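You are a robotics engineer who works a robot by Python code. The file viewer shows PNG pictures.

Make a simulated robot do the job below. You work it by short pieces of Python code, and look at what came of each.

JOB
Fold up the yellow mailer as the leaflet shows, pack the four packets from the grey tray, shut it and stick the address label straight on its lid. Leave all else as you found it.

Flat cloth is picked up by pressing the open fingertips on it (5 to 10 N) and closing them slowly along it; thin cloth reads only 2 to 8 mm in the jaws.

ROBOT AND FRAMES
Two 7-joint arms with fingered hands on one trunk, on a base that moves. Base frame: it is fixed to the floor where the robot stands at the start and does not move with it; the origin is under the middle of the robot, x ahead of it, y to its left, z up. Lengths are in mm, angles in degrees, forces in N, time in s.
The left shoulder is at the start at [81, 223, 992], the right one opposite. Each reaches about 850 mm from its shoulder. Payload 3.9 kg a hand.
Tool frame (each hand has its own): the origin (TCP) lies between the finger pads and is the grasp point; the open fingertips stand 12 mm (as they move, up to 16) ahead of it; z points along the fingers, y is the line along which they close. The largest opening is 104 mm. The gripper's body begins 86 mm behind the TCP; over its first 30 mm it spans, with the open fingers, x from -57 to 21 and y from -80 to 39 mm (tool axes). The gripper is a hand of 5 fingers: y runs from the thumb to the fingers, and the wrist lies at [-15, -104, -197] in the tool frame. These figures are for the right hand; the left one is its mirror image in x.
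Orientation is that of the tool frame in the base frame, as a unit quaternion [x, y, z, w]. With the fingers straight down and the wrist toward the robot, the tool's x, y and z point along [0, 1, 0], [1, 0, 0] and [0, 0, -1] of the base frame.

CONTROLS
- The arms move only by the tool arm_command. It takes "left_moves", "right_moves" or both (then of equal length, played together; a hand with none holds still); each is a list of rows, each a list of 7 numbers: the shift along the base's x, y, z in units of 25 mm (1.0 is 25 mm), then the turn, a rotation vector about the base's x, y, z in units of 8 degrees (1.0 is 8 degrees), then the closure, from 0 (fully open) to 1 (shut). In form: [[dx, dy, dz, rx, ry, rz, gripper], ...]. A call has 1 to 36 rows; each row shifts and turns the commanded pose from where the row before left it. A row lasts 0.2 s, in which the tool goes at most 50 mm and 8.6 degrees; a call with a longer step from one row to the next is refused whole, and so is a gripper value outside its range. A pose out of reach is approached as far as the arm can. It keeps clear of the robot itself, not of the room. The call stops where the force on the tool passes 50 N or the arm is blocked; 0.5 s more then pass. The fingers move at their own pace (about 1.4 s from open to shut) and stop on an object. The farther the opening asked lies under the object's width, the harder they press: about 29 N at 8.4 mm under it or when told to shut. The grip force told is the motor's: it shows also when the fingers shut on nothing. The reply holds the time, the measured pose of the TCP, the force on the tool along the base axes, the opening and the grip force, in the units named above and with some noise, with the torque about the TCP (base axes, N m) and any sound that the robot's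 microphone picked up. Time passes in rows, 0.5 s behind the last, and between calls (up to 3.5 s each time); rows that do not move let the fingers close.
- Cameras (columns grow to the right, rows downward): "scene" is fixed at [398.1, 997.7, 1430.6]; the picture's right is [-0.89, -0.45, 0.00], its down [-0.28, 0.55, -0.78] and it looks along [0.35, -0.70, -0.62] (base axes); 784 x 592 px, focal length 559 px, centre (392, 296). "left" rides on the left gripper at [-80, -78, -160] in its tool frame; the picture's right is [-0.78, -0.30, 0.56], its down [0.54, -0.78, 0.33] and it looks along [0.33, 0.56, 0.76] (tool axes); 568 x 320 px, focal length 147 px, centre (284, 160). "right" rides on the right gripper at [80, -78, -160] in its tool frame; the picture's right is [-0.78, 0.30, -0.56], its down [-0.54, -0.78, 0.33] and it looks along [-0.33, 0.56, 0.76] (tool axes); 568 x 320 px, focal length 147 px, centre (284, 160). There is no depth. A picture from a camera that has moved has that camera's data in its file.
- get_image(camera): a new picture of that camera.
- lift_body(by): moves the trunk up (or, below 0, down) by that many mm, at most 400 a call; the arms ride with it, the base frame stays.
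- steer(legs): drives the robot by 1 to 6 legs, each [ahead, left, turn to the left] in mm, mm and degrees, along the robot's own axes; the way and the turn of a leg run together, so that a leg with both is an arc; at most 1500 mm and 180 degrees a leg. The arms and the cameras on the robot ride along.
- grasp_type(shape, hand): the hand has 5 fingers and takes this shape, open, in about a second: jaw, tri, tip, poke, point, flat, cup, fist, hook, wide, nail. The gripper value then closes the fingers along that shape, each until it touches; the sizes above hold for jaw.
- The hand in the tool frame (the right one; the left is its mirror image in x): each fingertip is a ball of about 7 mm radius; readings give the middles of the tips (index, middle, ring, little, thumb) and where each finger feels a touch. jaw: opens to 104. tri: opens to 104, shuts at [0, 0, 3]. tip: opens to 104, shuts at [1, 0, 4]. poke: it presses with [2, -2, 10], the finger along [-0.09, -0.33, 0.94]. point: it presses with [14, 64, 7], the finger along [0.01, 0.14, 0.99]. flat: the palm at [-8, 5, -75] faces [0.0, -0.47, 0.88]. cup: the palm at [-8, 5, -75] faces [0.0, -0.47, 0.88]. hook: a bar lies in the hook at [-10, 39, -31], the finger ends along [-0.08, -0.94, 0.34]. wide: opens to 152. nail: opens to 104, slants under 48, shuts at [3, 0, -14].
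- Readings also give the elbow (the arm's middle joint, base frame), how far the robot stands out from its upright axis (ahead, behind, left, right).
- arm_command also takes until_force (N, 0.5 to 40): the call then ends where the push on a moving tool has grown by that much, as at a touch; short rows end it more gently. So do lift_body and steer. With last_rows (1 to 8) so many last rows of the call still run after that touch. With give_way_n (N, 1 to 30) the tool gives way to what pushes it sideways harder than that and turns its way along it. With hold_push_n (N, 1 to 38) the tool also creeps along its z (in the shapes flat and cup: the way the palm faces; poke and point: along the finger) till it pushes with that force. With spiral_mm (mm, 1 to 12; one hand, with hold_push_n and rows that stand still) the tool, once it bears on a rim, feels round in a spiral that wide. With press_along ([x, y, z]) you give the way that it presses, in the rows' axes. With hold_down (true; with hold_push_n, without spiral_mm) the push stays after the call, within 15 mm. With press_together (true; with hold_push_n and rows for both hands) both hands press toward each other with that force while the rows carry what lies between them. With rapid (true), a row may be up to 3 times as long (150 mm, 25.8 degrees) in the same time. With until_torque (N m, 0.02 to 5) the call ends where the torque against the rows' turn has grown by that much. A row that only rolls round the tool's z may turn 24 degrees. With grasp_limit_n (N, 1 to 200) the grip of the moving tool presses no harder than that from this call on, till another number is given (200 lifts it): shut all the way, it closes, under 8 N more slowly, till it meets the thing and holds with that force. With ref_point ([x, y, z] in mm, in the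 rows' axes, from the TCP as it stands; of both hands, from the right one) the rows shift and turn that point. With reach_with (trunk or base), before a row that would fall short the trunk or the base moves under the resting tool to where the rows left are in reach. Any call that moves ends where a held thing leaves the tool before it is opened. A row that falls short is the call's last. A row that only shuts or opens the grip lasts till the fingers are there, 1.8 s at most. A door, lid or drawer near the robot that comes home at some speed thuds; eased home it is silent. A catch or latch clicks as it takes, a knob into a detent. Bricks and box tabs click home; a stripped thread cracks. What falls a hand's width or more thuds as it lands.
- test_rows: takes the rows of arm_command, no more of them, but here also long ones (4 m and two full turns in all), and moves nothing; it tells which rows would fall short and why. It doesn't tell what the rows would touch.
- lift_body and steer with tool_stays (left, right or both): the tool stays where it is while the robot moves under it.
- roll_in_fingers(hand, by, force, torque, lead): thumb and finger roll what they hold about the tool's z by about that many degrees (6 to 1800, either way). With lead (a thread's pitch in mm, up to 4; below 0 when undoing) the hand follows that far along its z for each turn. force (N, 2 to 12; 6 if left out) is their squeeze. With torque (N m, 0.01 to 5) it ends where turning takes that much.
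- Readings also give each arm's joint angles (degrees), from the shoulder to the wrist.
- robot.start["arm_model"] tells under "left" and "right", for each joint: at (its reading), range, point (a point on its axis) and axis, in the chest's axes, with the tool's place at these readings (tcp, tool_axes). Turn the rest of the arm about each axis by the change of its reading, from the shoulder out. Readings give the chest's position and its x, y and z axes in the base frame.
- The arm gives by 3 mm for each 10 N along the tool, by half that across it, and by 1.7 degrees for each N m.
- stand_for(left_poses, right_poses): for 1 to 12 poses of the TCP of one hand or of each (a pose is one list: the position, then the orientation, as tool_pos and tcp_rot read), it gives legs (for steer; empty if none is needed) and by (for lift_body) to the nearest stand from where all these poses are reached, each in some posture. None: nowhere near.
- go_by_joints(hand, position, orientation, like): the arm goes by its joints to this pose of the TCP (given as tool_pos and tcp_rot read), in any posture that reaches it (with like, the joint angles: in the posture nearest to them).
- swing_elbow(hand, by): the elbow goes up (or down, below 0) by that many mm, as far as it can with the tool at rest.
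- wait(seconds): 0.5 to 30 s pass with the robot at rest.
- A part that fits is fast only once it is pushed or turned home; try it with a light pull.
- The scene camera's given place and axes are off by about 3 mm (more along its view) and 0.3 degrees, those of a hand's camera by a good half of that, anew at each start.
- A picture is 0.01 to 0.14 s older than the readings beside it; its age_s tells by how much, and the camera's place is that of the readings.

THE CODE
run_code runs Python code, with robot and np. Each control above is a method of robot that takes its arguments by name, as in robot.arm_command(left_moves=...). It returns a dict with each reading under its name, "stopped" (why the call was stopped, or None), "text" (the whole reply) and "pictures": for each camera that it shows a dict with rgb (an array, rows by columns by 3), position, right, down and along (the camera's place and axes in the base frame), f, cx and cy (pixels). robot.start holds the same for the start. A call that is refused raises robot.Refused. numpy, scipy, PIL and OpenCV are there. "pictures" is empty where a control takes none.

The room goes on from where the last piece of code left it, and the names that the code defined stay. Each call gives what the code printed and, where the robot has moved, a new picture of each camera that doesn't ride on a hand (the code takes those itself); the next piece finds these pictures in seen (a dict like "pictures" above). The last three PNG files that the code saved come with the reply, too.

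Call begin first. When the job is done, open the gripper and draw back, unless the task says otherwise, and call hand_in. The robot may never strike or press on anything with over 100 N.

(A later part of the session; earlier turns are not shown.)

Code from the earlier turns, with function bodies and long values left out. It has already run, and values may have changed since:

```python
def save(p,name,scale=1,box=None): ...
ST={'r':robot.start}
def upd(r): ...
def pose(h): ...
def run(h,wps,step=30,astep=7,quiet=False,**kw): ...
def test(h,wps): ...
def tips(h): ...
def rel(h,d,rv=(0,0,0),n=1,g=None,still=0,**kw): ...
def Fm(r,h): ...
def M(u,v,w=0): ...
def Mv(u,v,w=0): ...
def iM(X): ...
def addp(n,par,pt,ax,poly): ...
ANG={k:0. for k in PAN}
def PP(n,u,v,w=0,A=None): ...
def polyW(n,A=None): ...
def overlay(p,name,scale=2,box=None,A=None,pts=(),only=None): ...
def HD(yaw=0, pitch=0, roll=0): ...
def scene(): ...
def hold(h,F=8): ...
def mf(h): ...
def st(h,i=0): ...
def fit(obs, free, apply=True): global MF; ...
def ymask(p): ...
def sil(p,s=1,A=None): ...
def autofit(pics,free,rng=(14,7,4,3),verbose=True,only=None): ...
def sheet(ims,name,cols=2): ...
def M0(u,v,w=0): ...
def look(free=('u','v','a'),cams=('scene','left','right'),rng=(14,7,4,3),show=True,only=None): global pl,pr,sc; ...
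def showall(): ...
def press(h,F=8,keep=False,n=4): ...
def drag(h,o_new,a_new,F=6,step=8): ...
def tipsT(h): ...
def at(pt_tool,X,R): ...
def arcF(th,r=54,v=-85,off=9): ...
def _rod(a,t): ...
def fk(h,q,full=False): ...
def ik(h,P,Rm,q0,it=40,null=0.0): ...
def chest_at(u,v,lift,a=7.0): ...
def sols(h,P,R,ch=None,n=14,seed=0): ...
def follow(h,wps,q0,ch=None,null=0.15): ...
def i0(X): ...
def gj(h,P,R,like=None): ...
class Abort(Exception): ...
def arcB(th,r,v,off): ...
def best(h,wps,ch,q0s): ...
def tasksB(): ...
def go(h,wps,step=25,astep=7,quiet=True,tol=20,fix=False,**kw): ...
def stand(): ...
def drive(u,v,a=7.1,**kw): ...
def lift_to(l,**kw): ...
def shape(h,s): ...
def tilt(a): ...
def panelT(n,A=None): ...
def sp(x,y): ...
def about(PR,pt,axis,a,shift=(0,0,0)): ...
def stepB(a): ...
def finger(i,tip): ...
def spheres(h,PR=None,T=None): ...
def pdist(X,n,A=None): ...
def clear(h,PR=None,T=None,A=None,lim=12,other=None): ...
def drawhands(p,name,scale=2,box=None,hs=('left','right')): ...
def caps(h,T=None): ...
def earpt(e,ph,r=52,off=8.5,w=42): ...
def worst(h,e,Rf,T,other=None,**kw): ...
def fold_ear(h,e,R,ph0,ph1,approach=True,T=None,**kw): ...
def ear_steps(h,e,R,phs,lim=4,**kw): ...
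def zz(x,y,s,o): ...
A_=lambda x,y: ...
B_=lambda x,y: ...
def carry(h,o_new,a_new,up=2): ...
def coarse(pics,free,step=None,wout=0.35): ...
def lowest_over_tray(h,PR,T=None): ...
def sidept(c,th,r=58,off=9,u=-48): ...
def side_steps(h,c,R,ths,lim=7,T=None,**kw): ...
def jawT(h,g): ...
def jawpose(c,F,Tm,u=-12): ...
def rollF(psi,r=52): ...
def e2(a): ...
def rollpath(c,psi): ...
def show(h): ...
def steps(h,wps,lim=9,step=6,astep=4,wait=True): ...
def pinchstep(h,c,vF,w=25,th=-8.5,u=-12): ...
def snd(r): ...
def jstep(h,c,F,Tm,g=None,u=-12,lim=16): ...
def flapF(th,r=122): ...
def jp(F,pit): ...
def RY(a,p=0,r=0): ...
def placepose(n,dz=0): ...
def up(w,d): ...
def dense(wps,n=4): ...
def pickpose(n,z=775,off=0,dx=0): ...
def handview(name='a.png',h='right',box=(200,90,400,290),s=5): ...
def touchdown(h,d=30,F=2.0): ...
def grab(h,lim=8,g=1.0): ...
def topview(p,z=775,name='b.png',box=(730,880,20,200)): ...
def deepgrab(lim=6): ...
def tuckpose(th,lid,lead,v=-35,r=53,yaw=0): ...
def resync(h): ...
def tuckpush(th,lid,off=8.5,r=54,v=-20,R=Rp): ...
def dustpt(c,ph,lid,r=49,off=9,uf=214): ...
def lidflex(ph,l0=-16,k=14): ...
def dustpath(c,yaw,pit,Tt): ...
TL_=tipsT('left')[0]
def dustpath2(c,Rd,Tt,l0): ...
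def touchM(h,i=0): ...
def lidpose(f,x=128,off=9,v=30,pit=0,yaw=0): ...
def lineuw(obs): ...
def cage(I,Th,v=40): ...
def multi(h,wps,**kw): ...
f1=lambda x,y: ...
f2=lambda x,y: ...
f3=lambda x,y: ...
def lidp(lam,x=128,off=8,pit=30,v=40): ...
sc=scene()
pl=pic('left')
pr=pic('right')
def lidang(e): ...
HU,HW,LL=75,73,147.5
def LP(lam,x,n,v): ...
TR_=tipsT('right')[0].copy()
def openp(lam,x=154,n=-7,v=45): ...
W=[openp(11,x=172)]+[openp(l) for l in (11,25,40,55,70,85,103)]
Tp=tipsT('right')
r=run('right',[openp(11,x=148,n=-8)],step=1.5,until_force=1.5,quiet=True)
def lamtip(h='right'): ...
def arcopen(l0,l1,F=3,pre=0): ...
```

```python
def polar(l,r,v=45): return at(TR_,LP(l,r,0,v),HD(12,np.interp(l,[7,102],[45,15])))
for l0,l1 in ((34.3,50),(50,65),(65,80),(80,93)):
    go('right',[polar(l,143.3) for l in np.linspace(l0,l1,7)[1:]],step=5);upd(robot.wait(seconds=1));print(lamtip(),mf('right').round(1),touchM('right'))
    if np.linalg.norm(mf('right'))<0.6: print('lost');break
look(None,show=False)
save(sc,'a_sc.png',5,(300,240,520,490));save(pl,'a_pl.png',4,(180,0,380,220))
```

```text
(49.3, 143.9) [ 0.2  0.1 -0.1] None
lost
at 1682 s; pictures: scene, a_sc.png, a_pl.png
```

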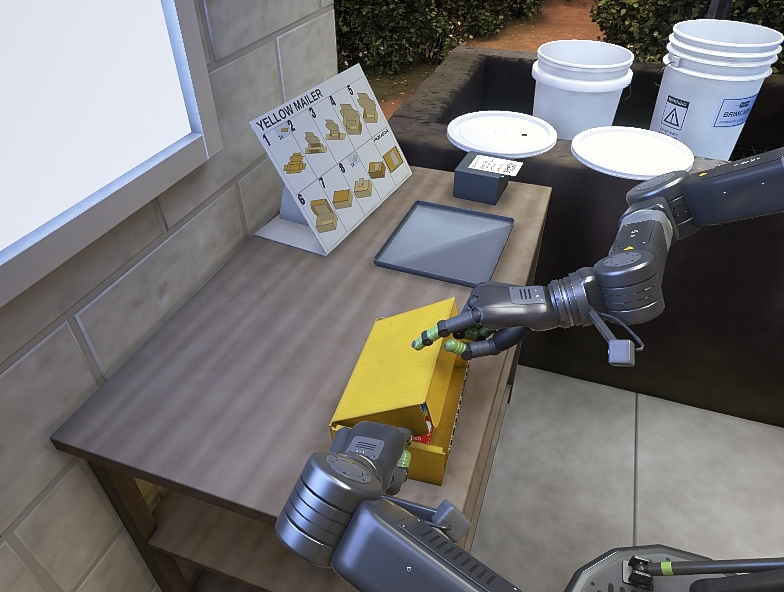

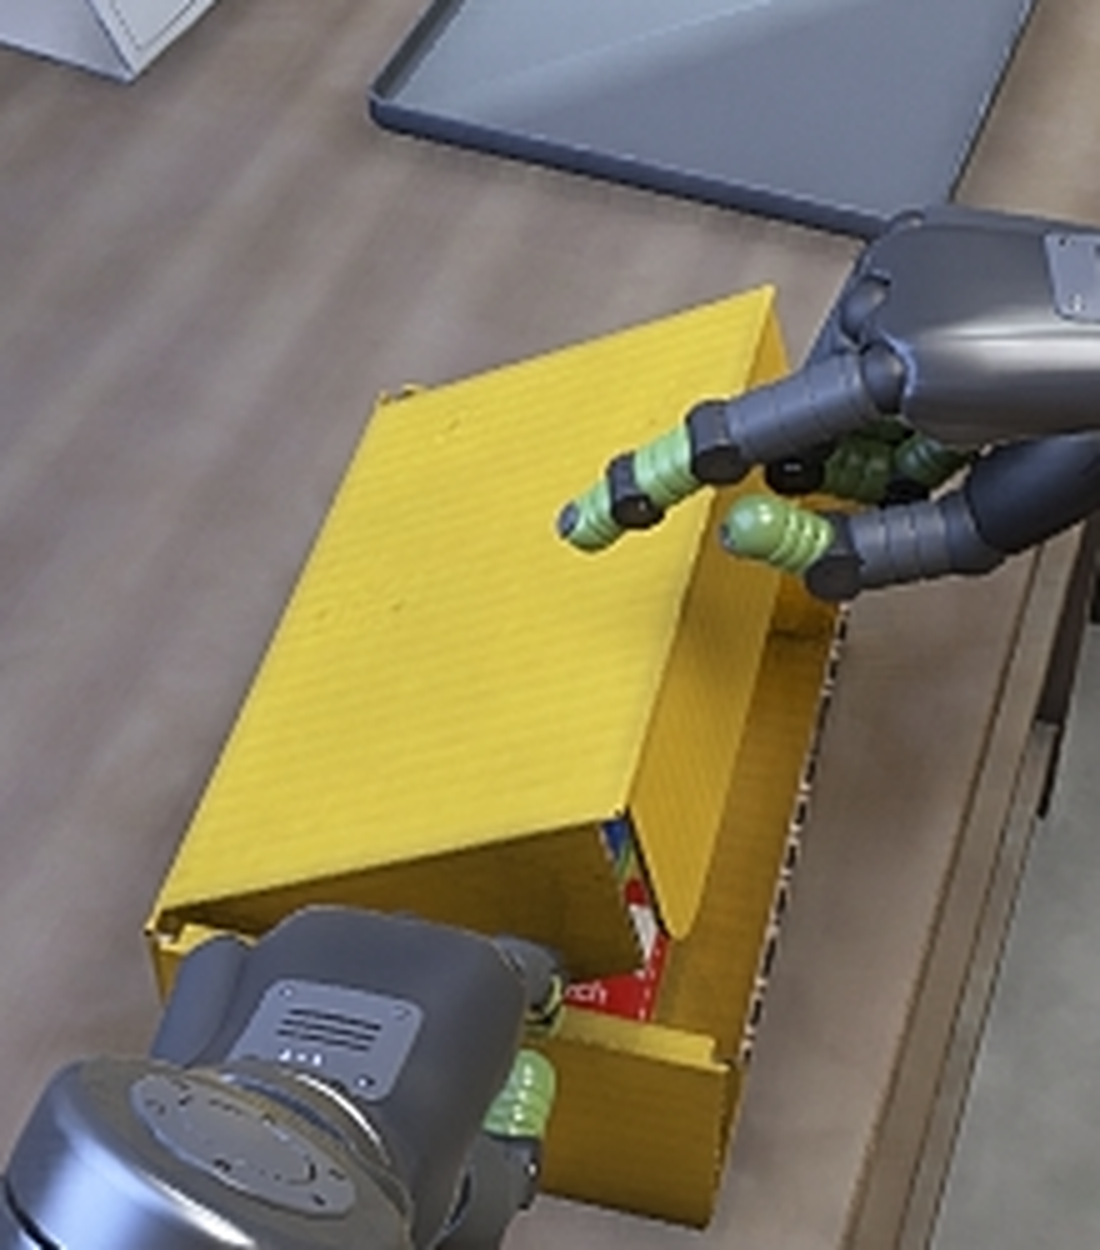

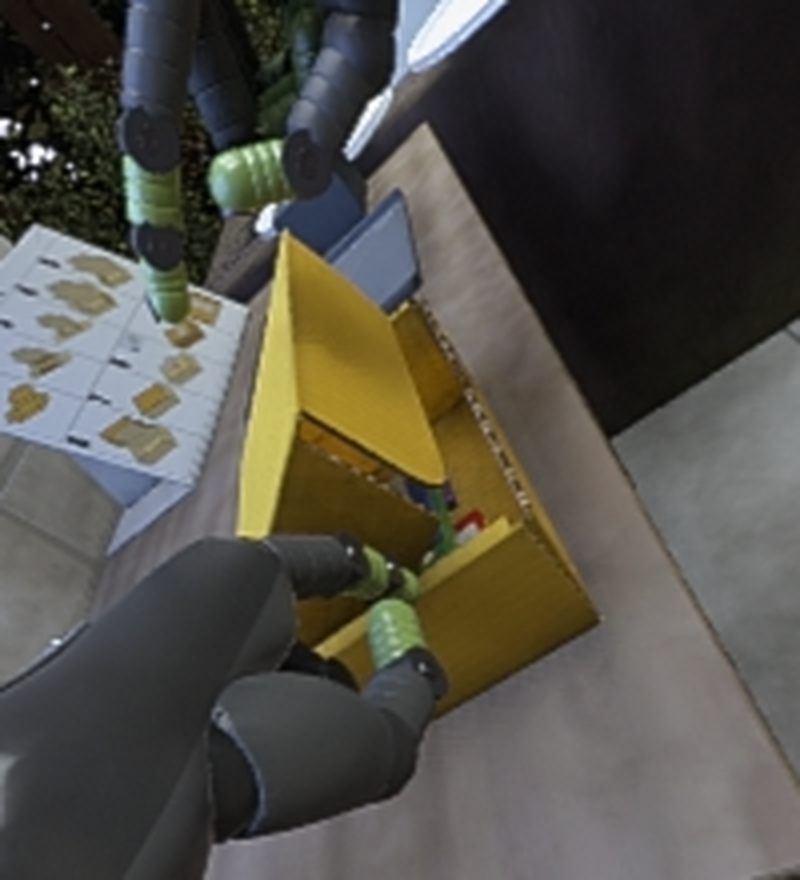

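```python
g1=lambda x,y:(sc,300+x/5,240+y/5);g2=lambda x,y:(pl,180+x/4,y/4)
print(lineuw([g1(625,808),g2(299,410)]),lineuw([g1(770,287),g2(285,232)]))
print(lineuw([g1(690,912),g2(440,465)]))
save(pr,'a_pr.png',3)
```

```text
(array([-43.3, 149.7]), array([-0., -0.])) (array([-40. , 149.5]), array([ 0., -0.]))
(array([-58.4,  94.2]), array([0., 0.]))
at 1682 s; pictures: a_pr.png
```

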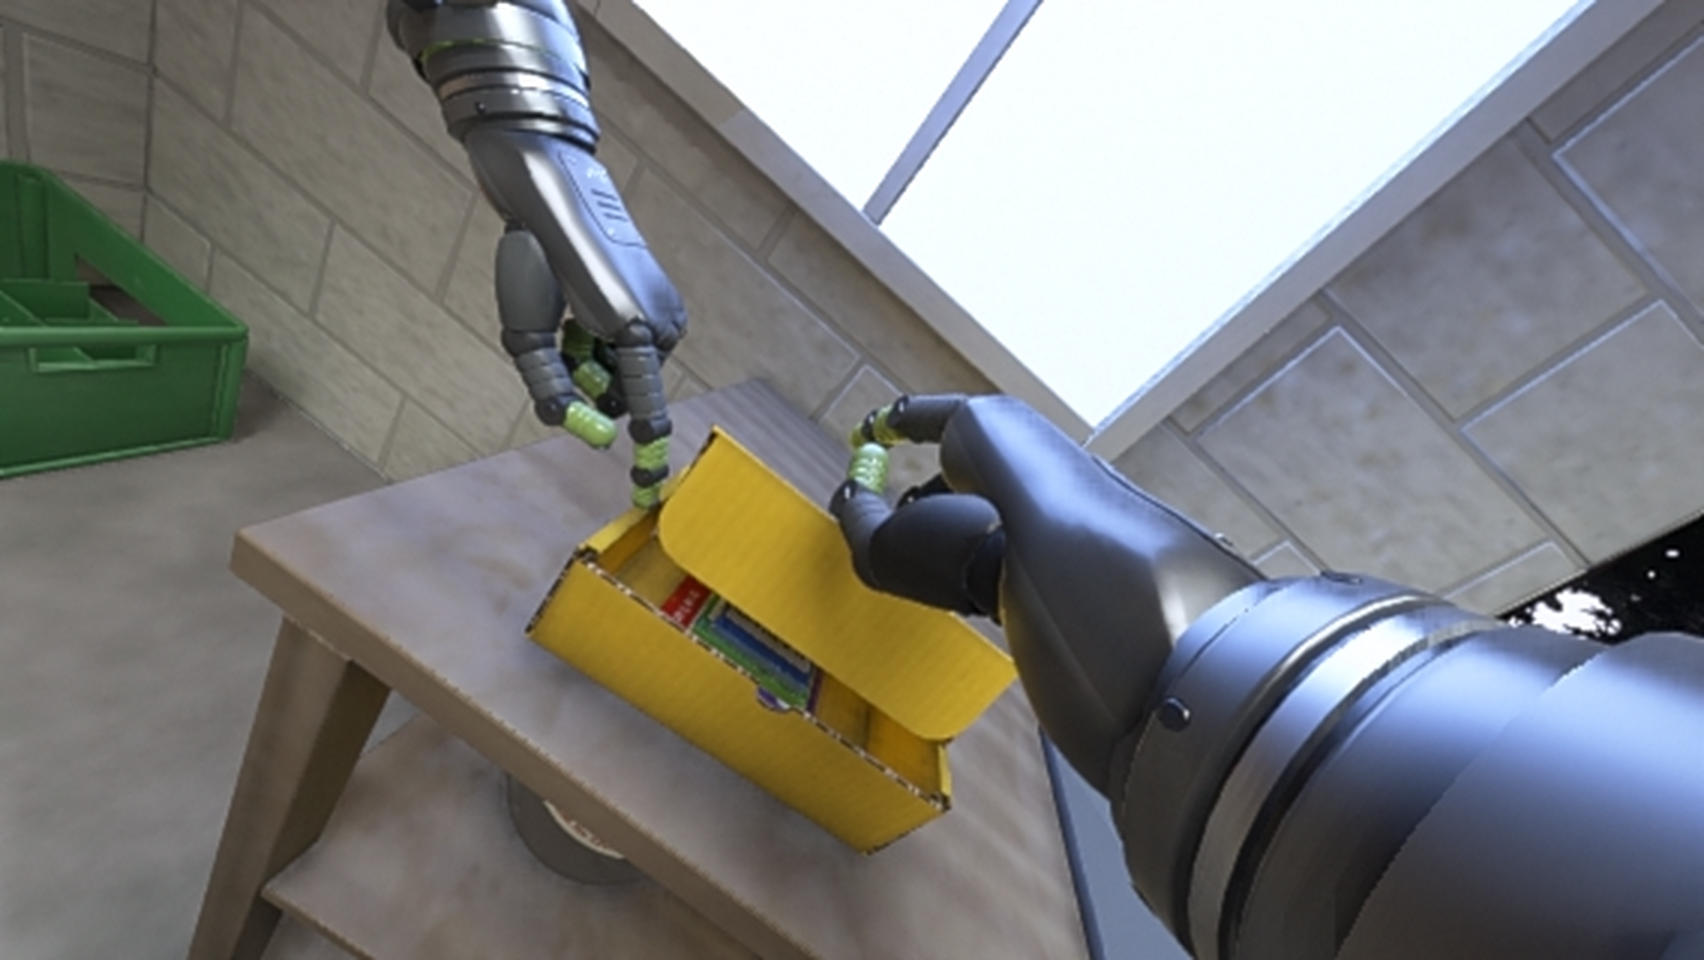

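```python
def tipat(u,w,pit,v=45,yaw=12): return at(TR_,M(u,v,w),HD(yaw,pit))
go('right',[tipat(-55,180,35),tipat(-75,150,38),tipat(-68,138,39)],step=12,fix=True)
r=run('right',[tipat(-50,133,39)],step=1.5,until_force=1.2,quiet=True);print(r['stopped'],lamtip(),iM(tips('right')[0]))
def arc2(dl,F=3,pre=0):
    l0,r0=lamtip();n=max(2,int(abs(dl)/1.5));W=[polar(l,r0) for l in np.linspace(l0,l0+dl,n+1)]
    rows=[[0,0,0,0,0,0,0.]]*pre+[[float(x) for x in [*((b[0]-a[0])/25),*((b[1]*a[1].inv()).as_rotvec(degrees=True)/8),0]] for a,b in zip(W[:-1],W[1:])]
    t=np.radians(l0+dl/2);d=Mv(np.cos(t),0,-np.sin(t))
    r=upd(robot.arm_command(right_moves=rows+[[0,0,0,0,0,0,0.]]*2,hold_push_n=F,press_along=[float(x) for x in d]));print(r['stopped'],lamtip(),mf('right').round(1),touchM('right'))
arc2(12,pre=4,F=2.5)
for i in range(5):
    if lamtip()[1]<125 or not ST['r'].get('right_touch') or lamtip()[0]>84: break
    arc2(11,F=2.5)
look(None,show=False)
save(sc,'a_sc.png',5,(300,240,520,490));save(pl,'a_pl.png',4,(180,0,380,220))
```

```text
stopped in row 12 (right hand): the force on the tool changed by as much as was asked; the commanded pose now lies on the row's line, as far along as the tool got (23.9, 142.8) [-55.6  44.6 130.9]
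None (36.8, 138.3) [-1.5 -0.5  0.8] [-25.6  43.  155.1]
None (47.7, 139.5) [-2.2  0.1  2.5] [-10.1  45.3 175.8]
None (58.1, 139.9) [-2.5  0.1  2.8] [ 10.   44.5 191.7]
None (69.9, 139.2) [-1.6 -0.1  2.5] [ 37.1  44.2 202.2]
None (80.9, 141.0) [-1.3  0.3  2.4] [ 60.4  44.5 209.2]
None (91.7, 139.7) [-0.9  0.7  2.6] [ 81.5  45.  207.9]
at 1701 s; pictures: scene, a_sc.png, a_pl.png
```

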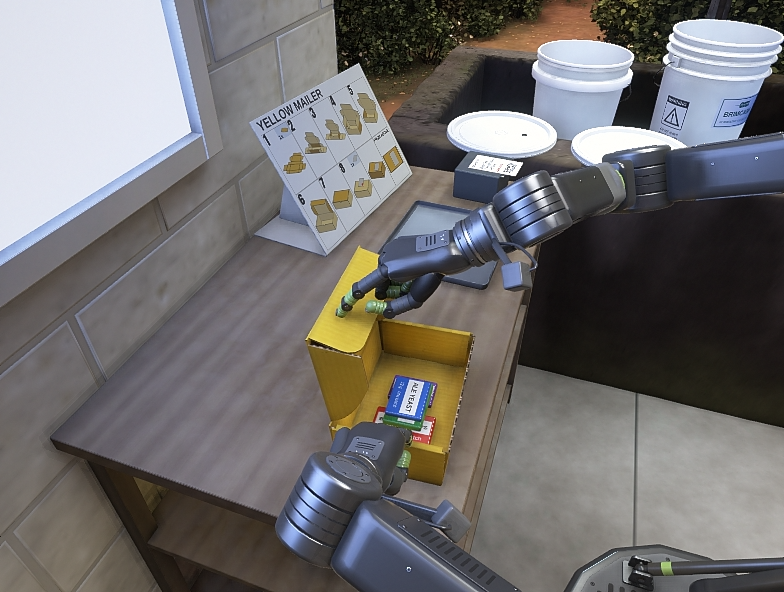

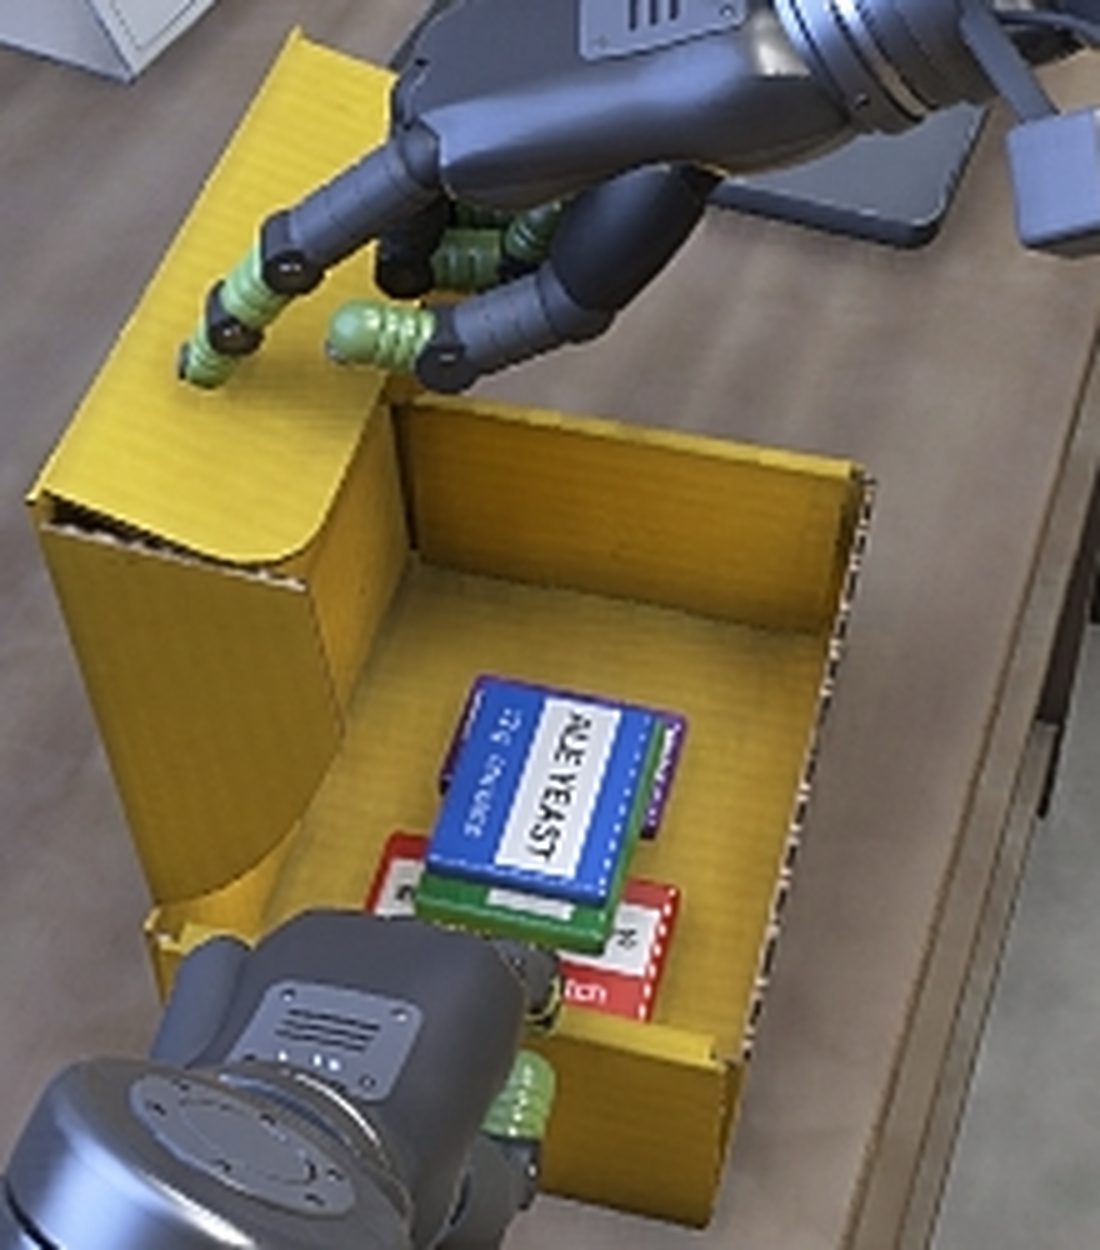

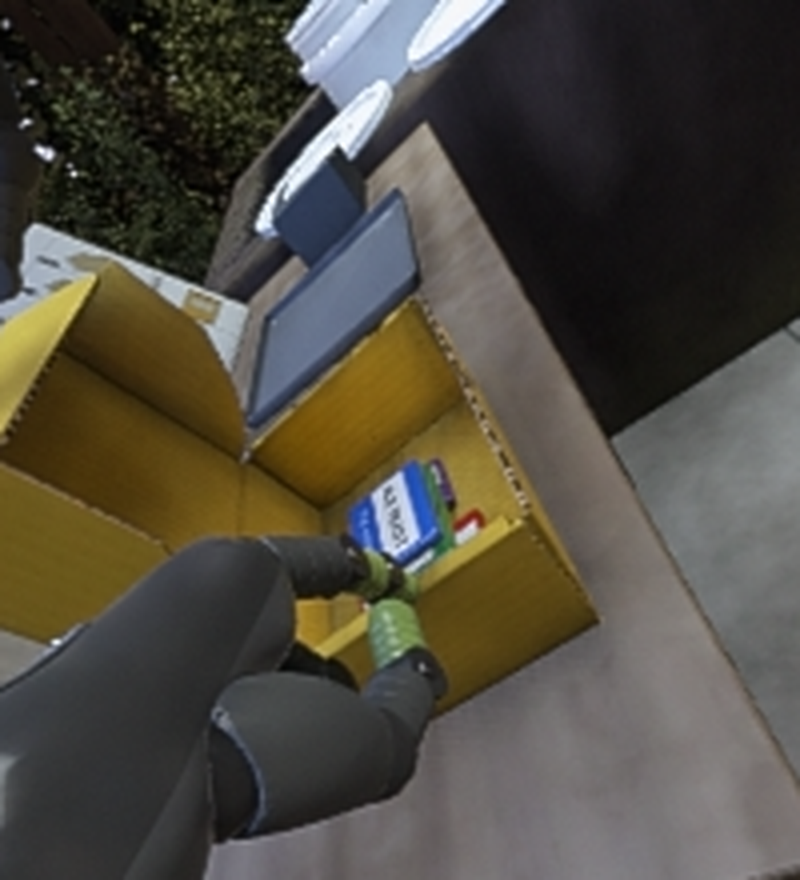

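```python
t=iM(tips('right')[0]);R_=pose('right')[1]
run('right',[at(TR_,M(t[0]-12,45,t[2]+10),R_),at(TR_,M(50,45,245),R_)],step=6,quiet=True)
go('right',[tipat(-30,245,35,v=10,yaw=5),tipat(-40,170,60,v=0,yaw=5)],step=15)
upd(robot.wait(seconds=2))
look(None,show=False)
ANG.update({'lid':3,'T':108})
only=['lid','T','DL','DR','F','B','IL','IR']
overlay(sc,'a_sc.png',5,(300,230,520,490),only=only);overlay(pl,'a_pl.png',4,(160,0,380,220),only=only);overlay(pr,'a_pr.png',4,(130,50,430,300),only=only)
```

```text
at 1708 s; pictures: scene, a_sc.png, a_pl.png, a_pr.png
```

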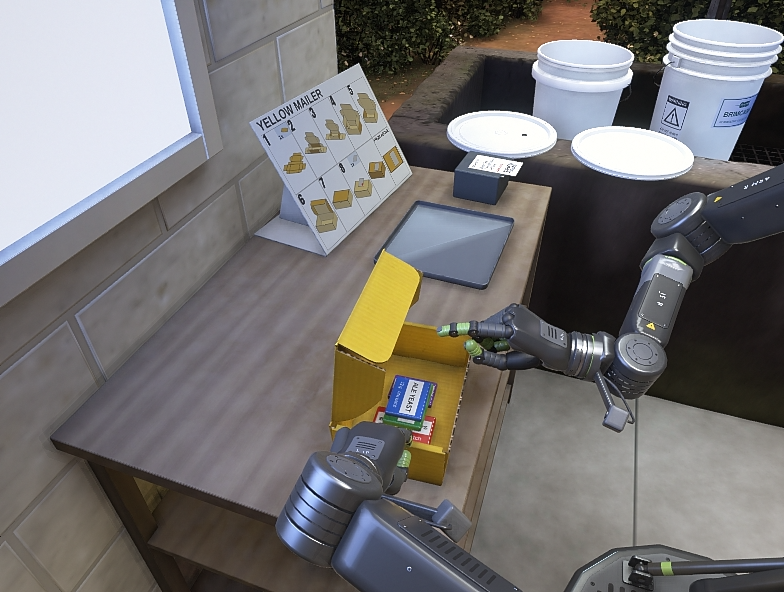

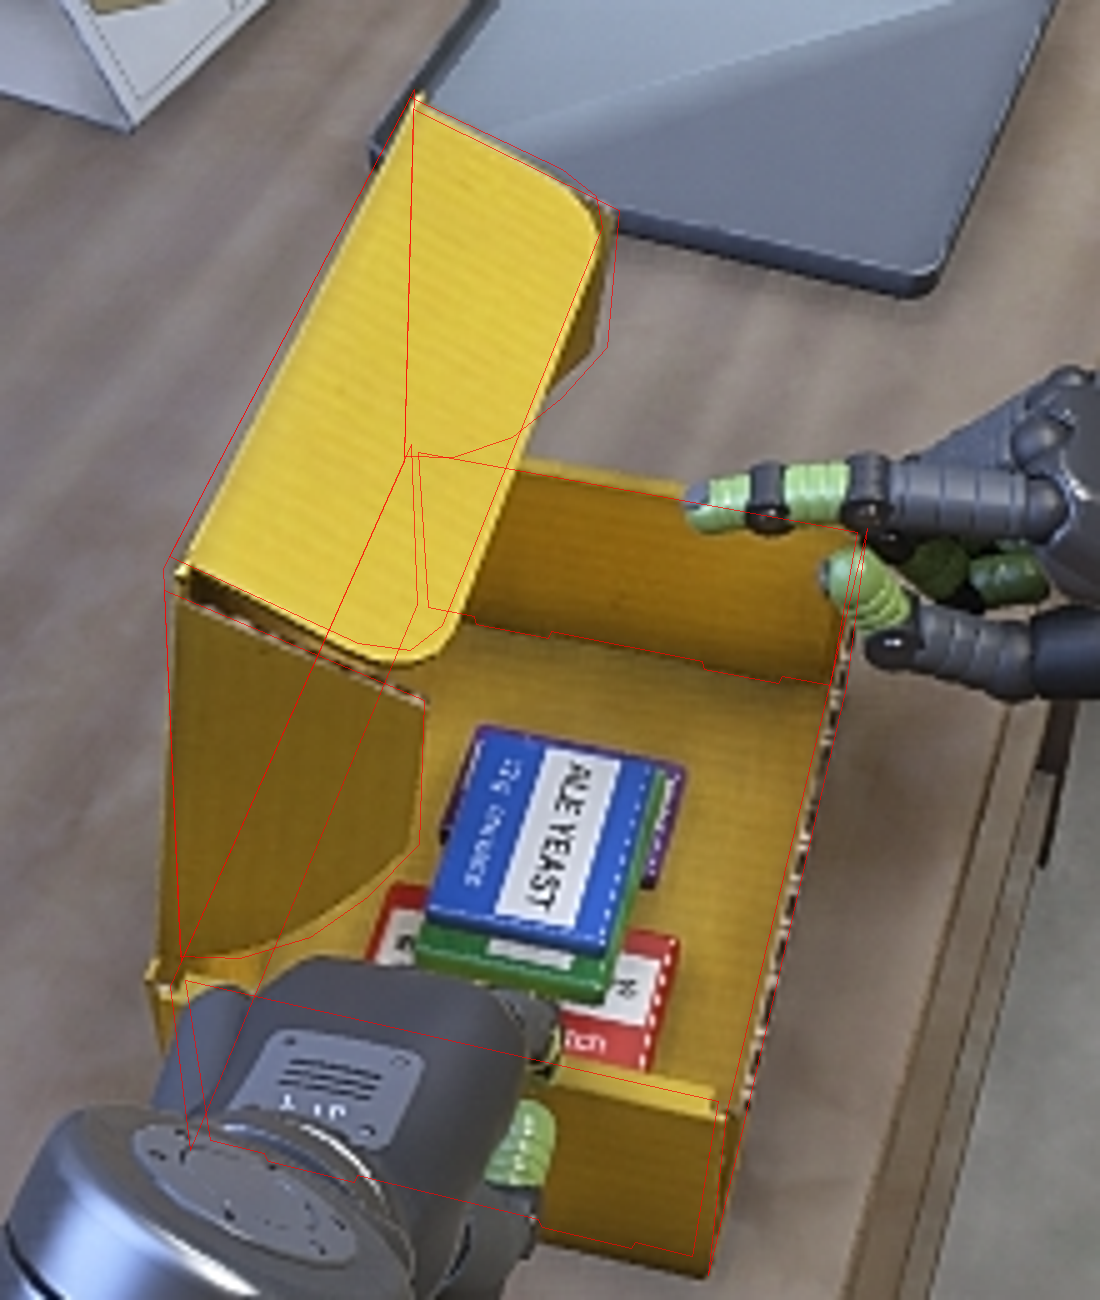

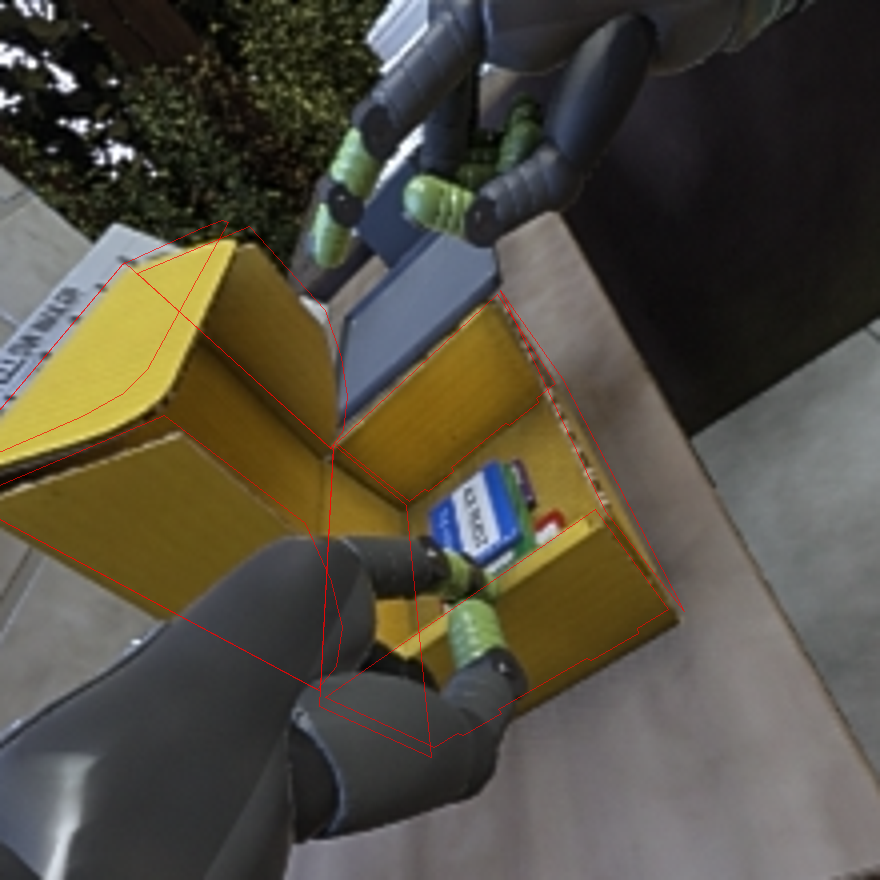

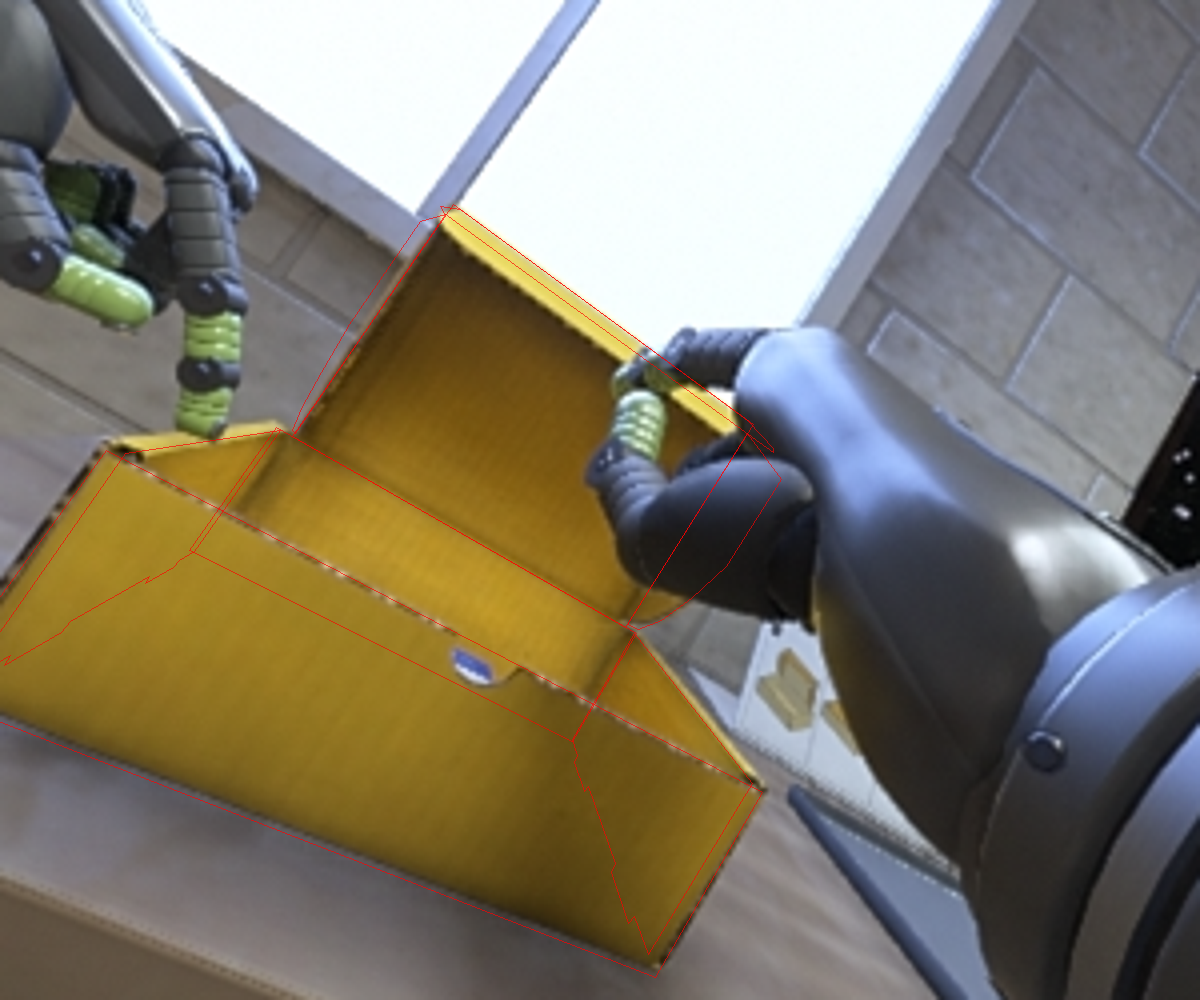

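```python
ANG.update({'lid':4.5,'T':109})
go('right',[tipat(-60,225,70,v=10,yaw=3)],step=15)
shape('right','tip');rel('right',(0,0,0),g=0.6,still=6);Tp=tipsT('right');print(Tp)
TH=Tp[4].copy()
def thumbT(th,lid=4.5,r=52,off=8.5,pit=80,v=15): return at(TH,PP('T',291+r,v,off,{**ANG,'T':th,'lid':lid}),HD(0,pit))
print(iM(PP('T',291+52,0,8.5)),iM(PP('T',291+66,0,0)),iM(PP('T',291,0,0)))
W=[thumbT(109,r=90,off=16),thumbT(109,off=16)]+[thumbT(t,pit=np.interp(t,[55,109],[65,80])) for t in (109,95,80,68,56)]
print(test('right',W))
for t,w in zip((109,109,109,95,80,68,56),W): print(t,clear('right',w,Tp,{'T':t},lim=10,other=spheres('left')))
```

```text
[[ -0.8  27.1   4.7]
 [ -8.9  -3.5 -46.6]
 [-25.2  -7.4 -55.9]
 [-36.6  -8.4 -61.4]
 [  0.5 -29.5   3.2]]
[ 21.6  -0.  189. ] [  5.4  -0.  191.5] [ 66.4  -0.  216.7]
every row is in reach
right fingertips at the last pose, as now bent (base frame): [[667.0, 510.0, 1048.0], [611.0, 490.0, 1041.0], [606.0, 472.0, 1042.0], [602.0, 459.0, 1043.0], [643.0, 505.0, 998.0]]
109 {'hands:thumb/f0': 102}
109 {'T:t4': 8, 'hands:thenar/f0': 107}
109 {'T:t4': 0, 'T:thumb': 4, 'hands:thenar/f0': 110}
95 {'T:t4': 0, 'T:thumb': 7, 'hands:thenar/f0': 119}
80 {'T:t4': 0, 'hands:thumb/f0': 127}
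68 {'T:t4': 0, 'hands:thumb/f0': 135}
56 {'T:t4': 0, 'hands:thumb/f0': 143}
at 1713 s; pictures: scene
```

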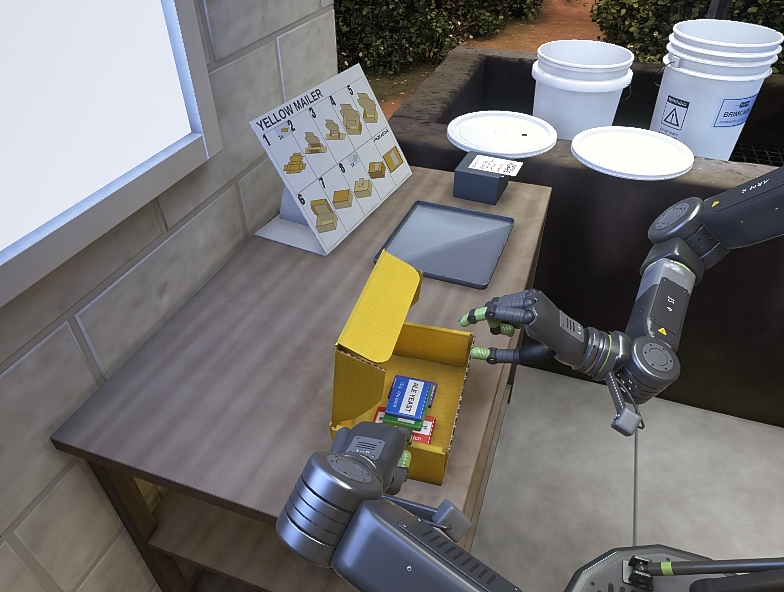

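```python
go('right',W[:2],step=12,fix=True);upd(robot.wait(seconds=2));F0=mf('right');print(F0)
for t in (109,100,90,80,68,56):
    go('right',[thumbT(t,pit=np.interp(t,[55,109],[65,80]))],step=3,astep=2);upd(robot.wait(seconds=2));print(t,iM(tips('right')[4]).round(1),(mf('right')-F0).round(2),touchM('right',4))
look(None,show=False);A={**ANG,'T':56}
overlay(sc,'a_sc.png',5,(300,210,520,490),only=only,A=A);overlay(pl,'a_pl.png',4,(120,0,380,220),only=only,A=A)
```

```text
[ 0.2 -0.   0.1]
109 [ 23.   14.7 191.3] [-0.   0.2 -0.4] None
100 [ 16.9  13.2 198. ] [ 0.1  0.1 -0.9] [  9.2  13.5 203.4]
90 [ 16.1  12.3 206.4] [ 0.4  0.5 -1.3] [ 14.8  12.4 212.3]
80 [ 14.3  15.1 216.1] [ 0.2 -0.2 -1.7] [ 16.9  14.3 221.5]
68 [ 13.4  14.1 225.8] [ 0.2  0.1 -1.3] [ 16.5  14.  233.8]
56 [ 18.3  13.8 237. ] [-0.1  0.2 -1.2] [ 21.5  14.5 242.1]
at 1737 s; pictures: scene, a_sc.png, a_pl.png
```

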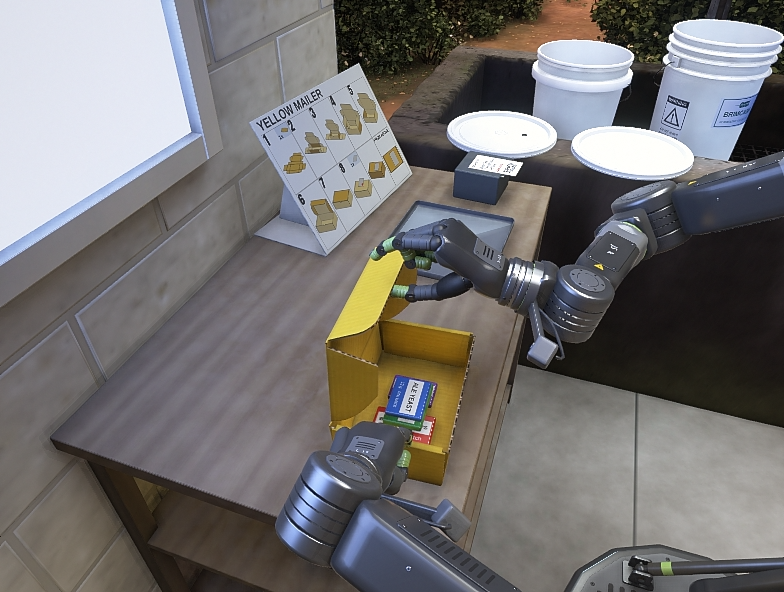

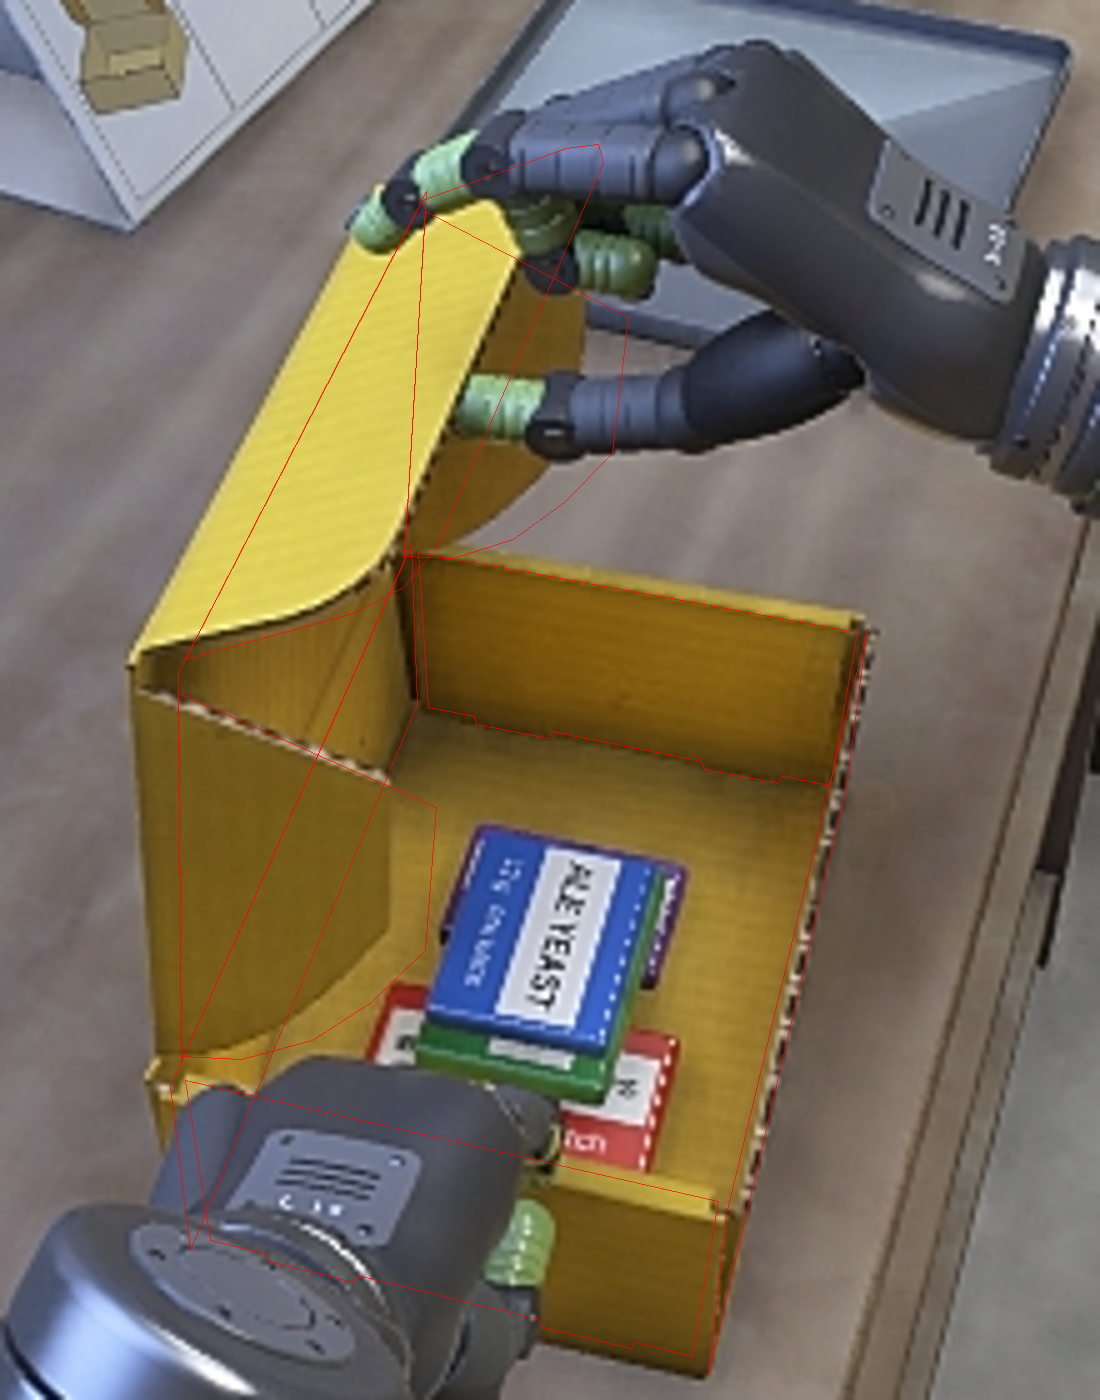

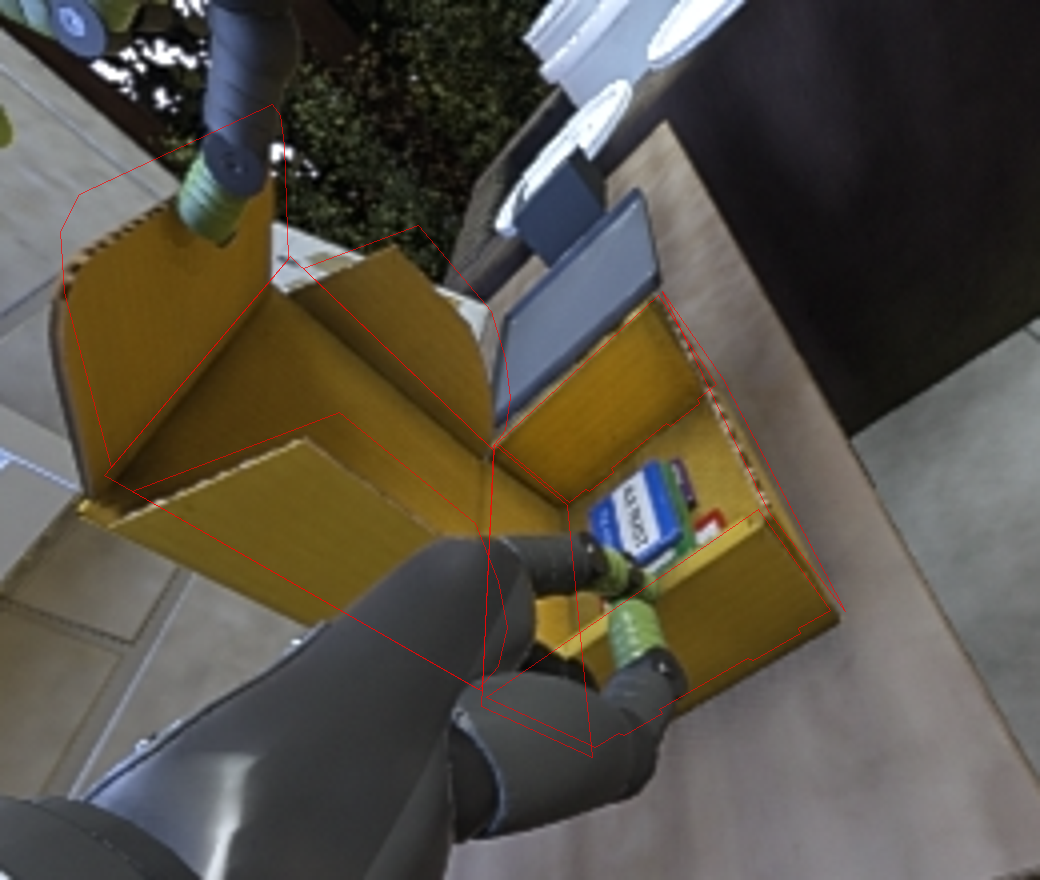

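```python
for t in (64,72,80,90):
    go('right',[thumbT(t,pit=np.interp(t,[55,109],[65,80]))],step=3,astep=2);upd(robot.wait(seconds=2));print(t,iM(tips('right')[4]).round(1),(mf('right')-F0).round(2),touchM('right',4))
P_,R_=pose('right');go('right',[(P_+Mv(-20,0,-5),R_),(P_+Mv(-70,0,0),R_)],step=8);upd(robot.wait(seconds=3))
look(None,show=False);ANG.update({'T':80,'lid':3})
overlay(sc,'a_sc.png',5,(300,210,520,490),only=only);overlay(pl,'a_pl.png',4,(120,0,380,220),only=only);overlay(pr,'a_pr.png',4,(130,50,430,300),only=only)
```

```text
64 [ 15.2  15.6 228.4] [-0.2 -0.1 -0.3] [ 17.4  16.4 234.3]
72 [ 14.9  13.9 223.4] [-0.3  0.1 -0.1] None
80 [ 13.6  13.5 217.3] [-0.3  0.1 -0.3] None
90 [ 14.5  13.  206.2] [-0.2  0.2 -0.2] None
at 1756 s; pictures: scene, a_sc.png, a_pl.png, a_pr.png
```

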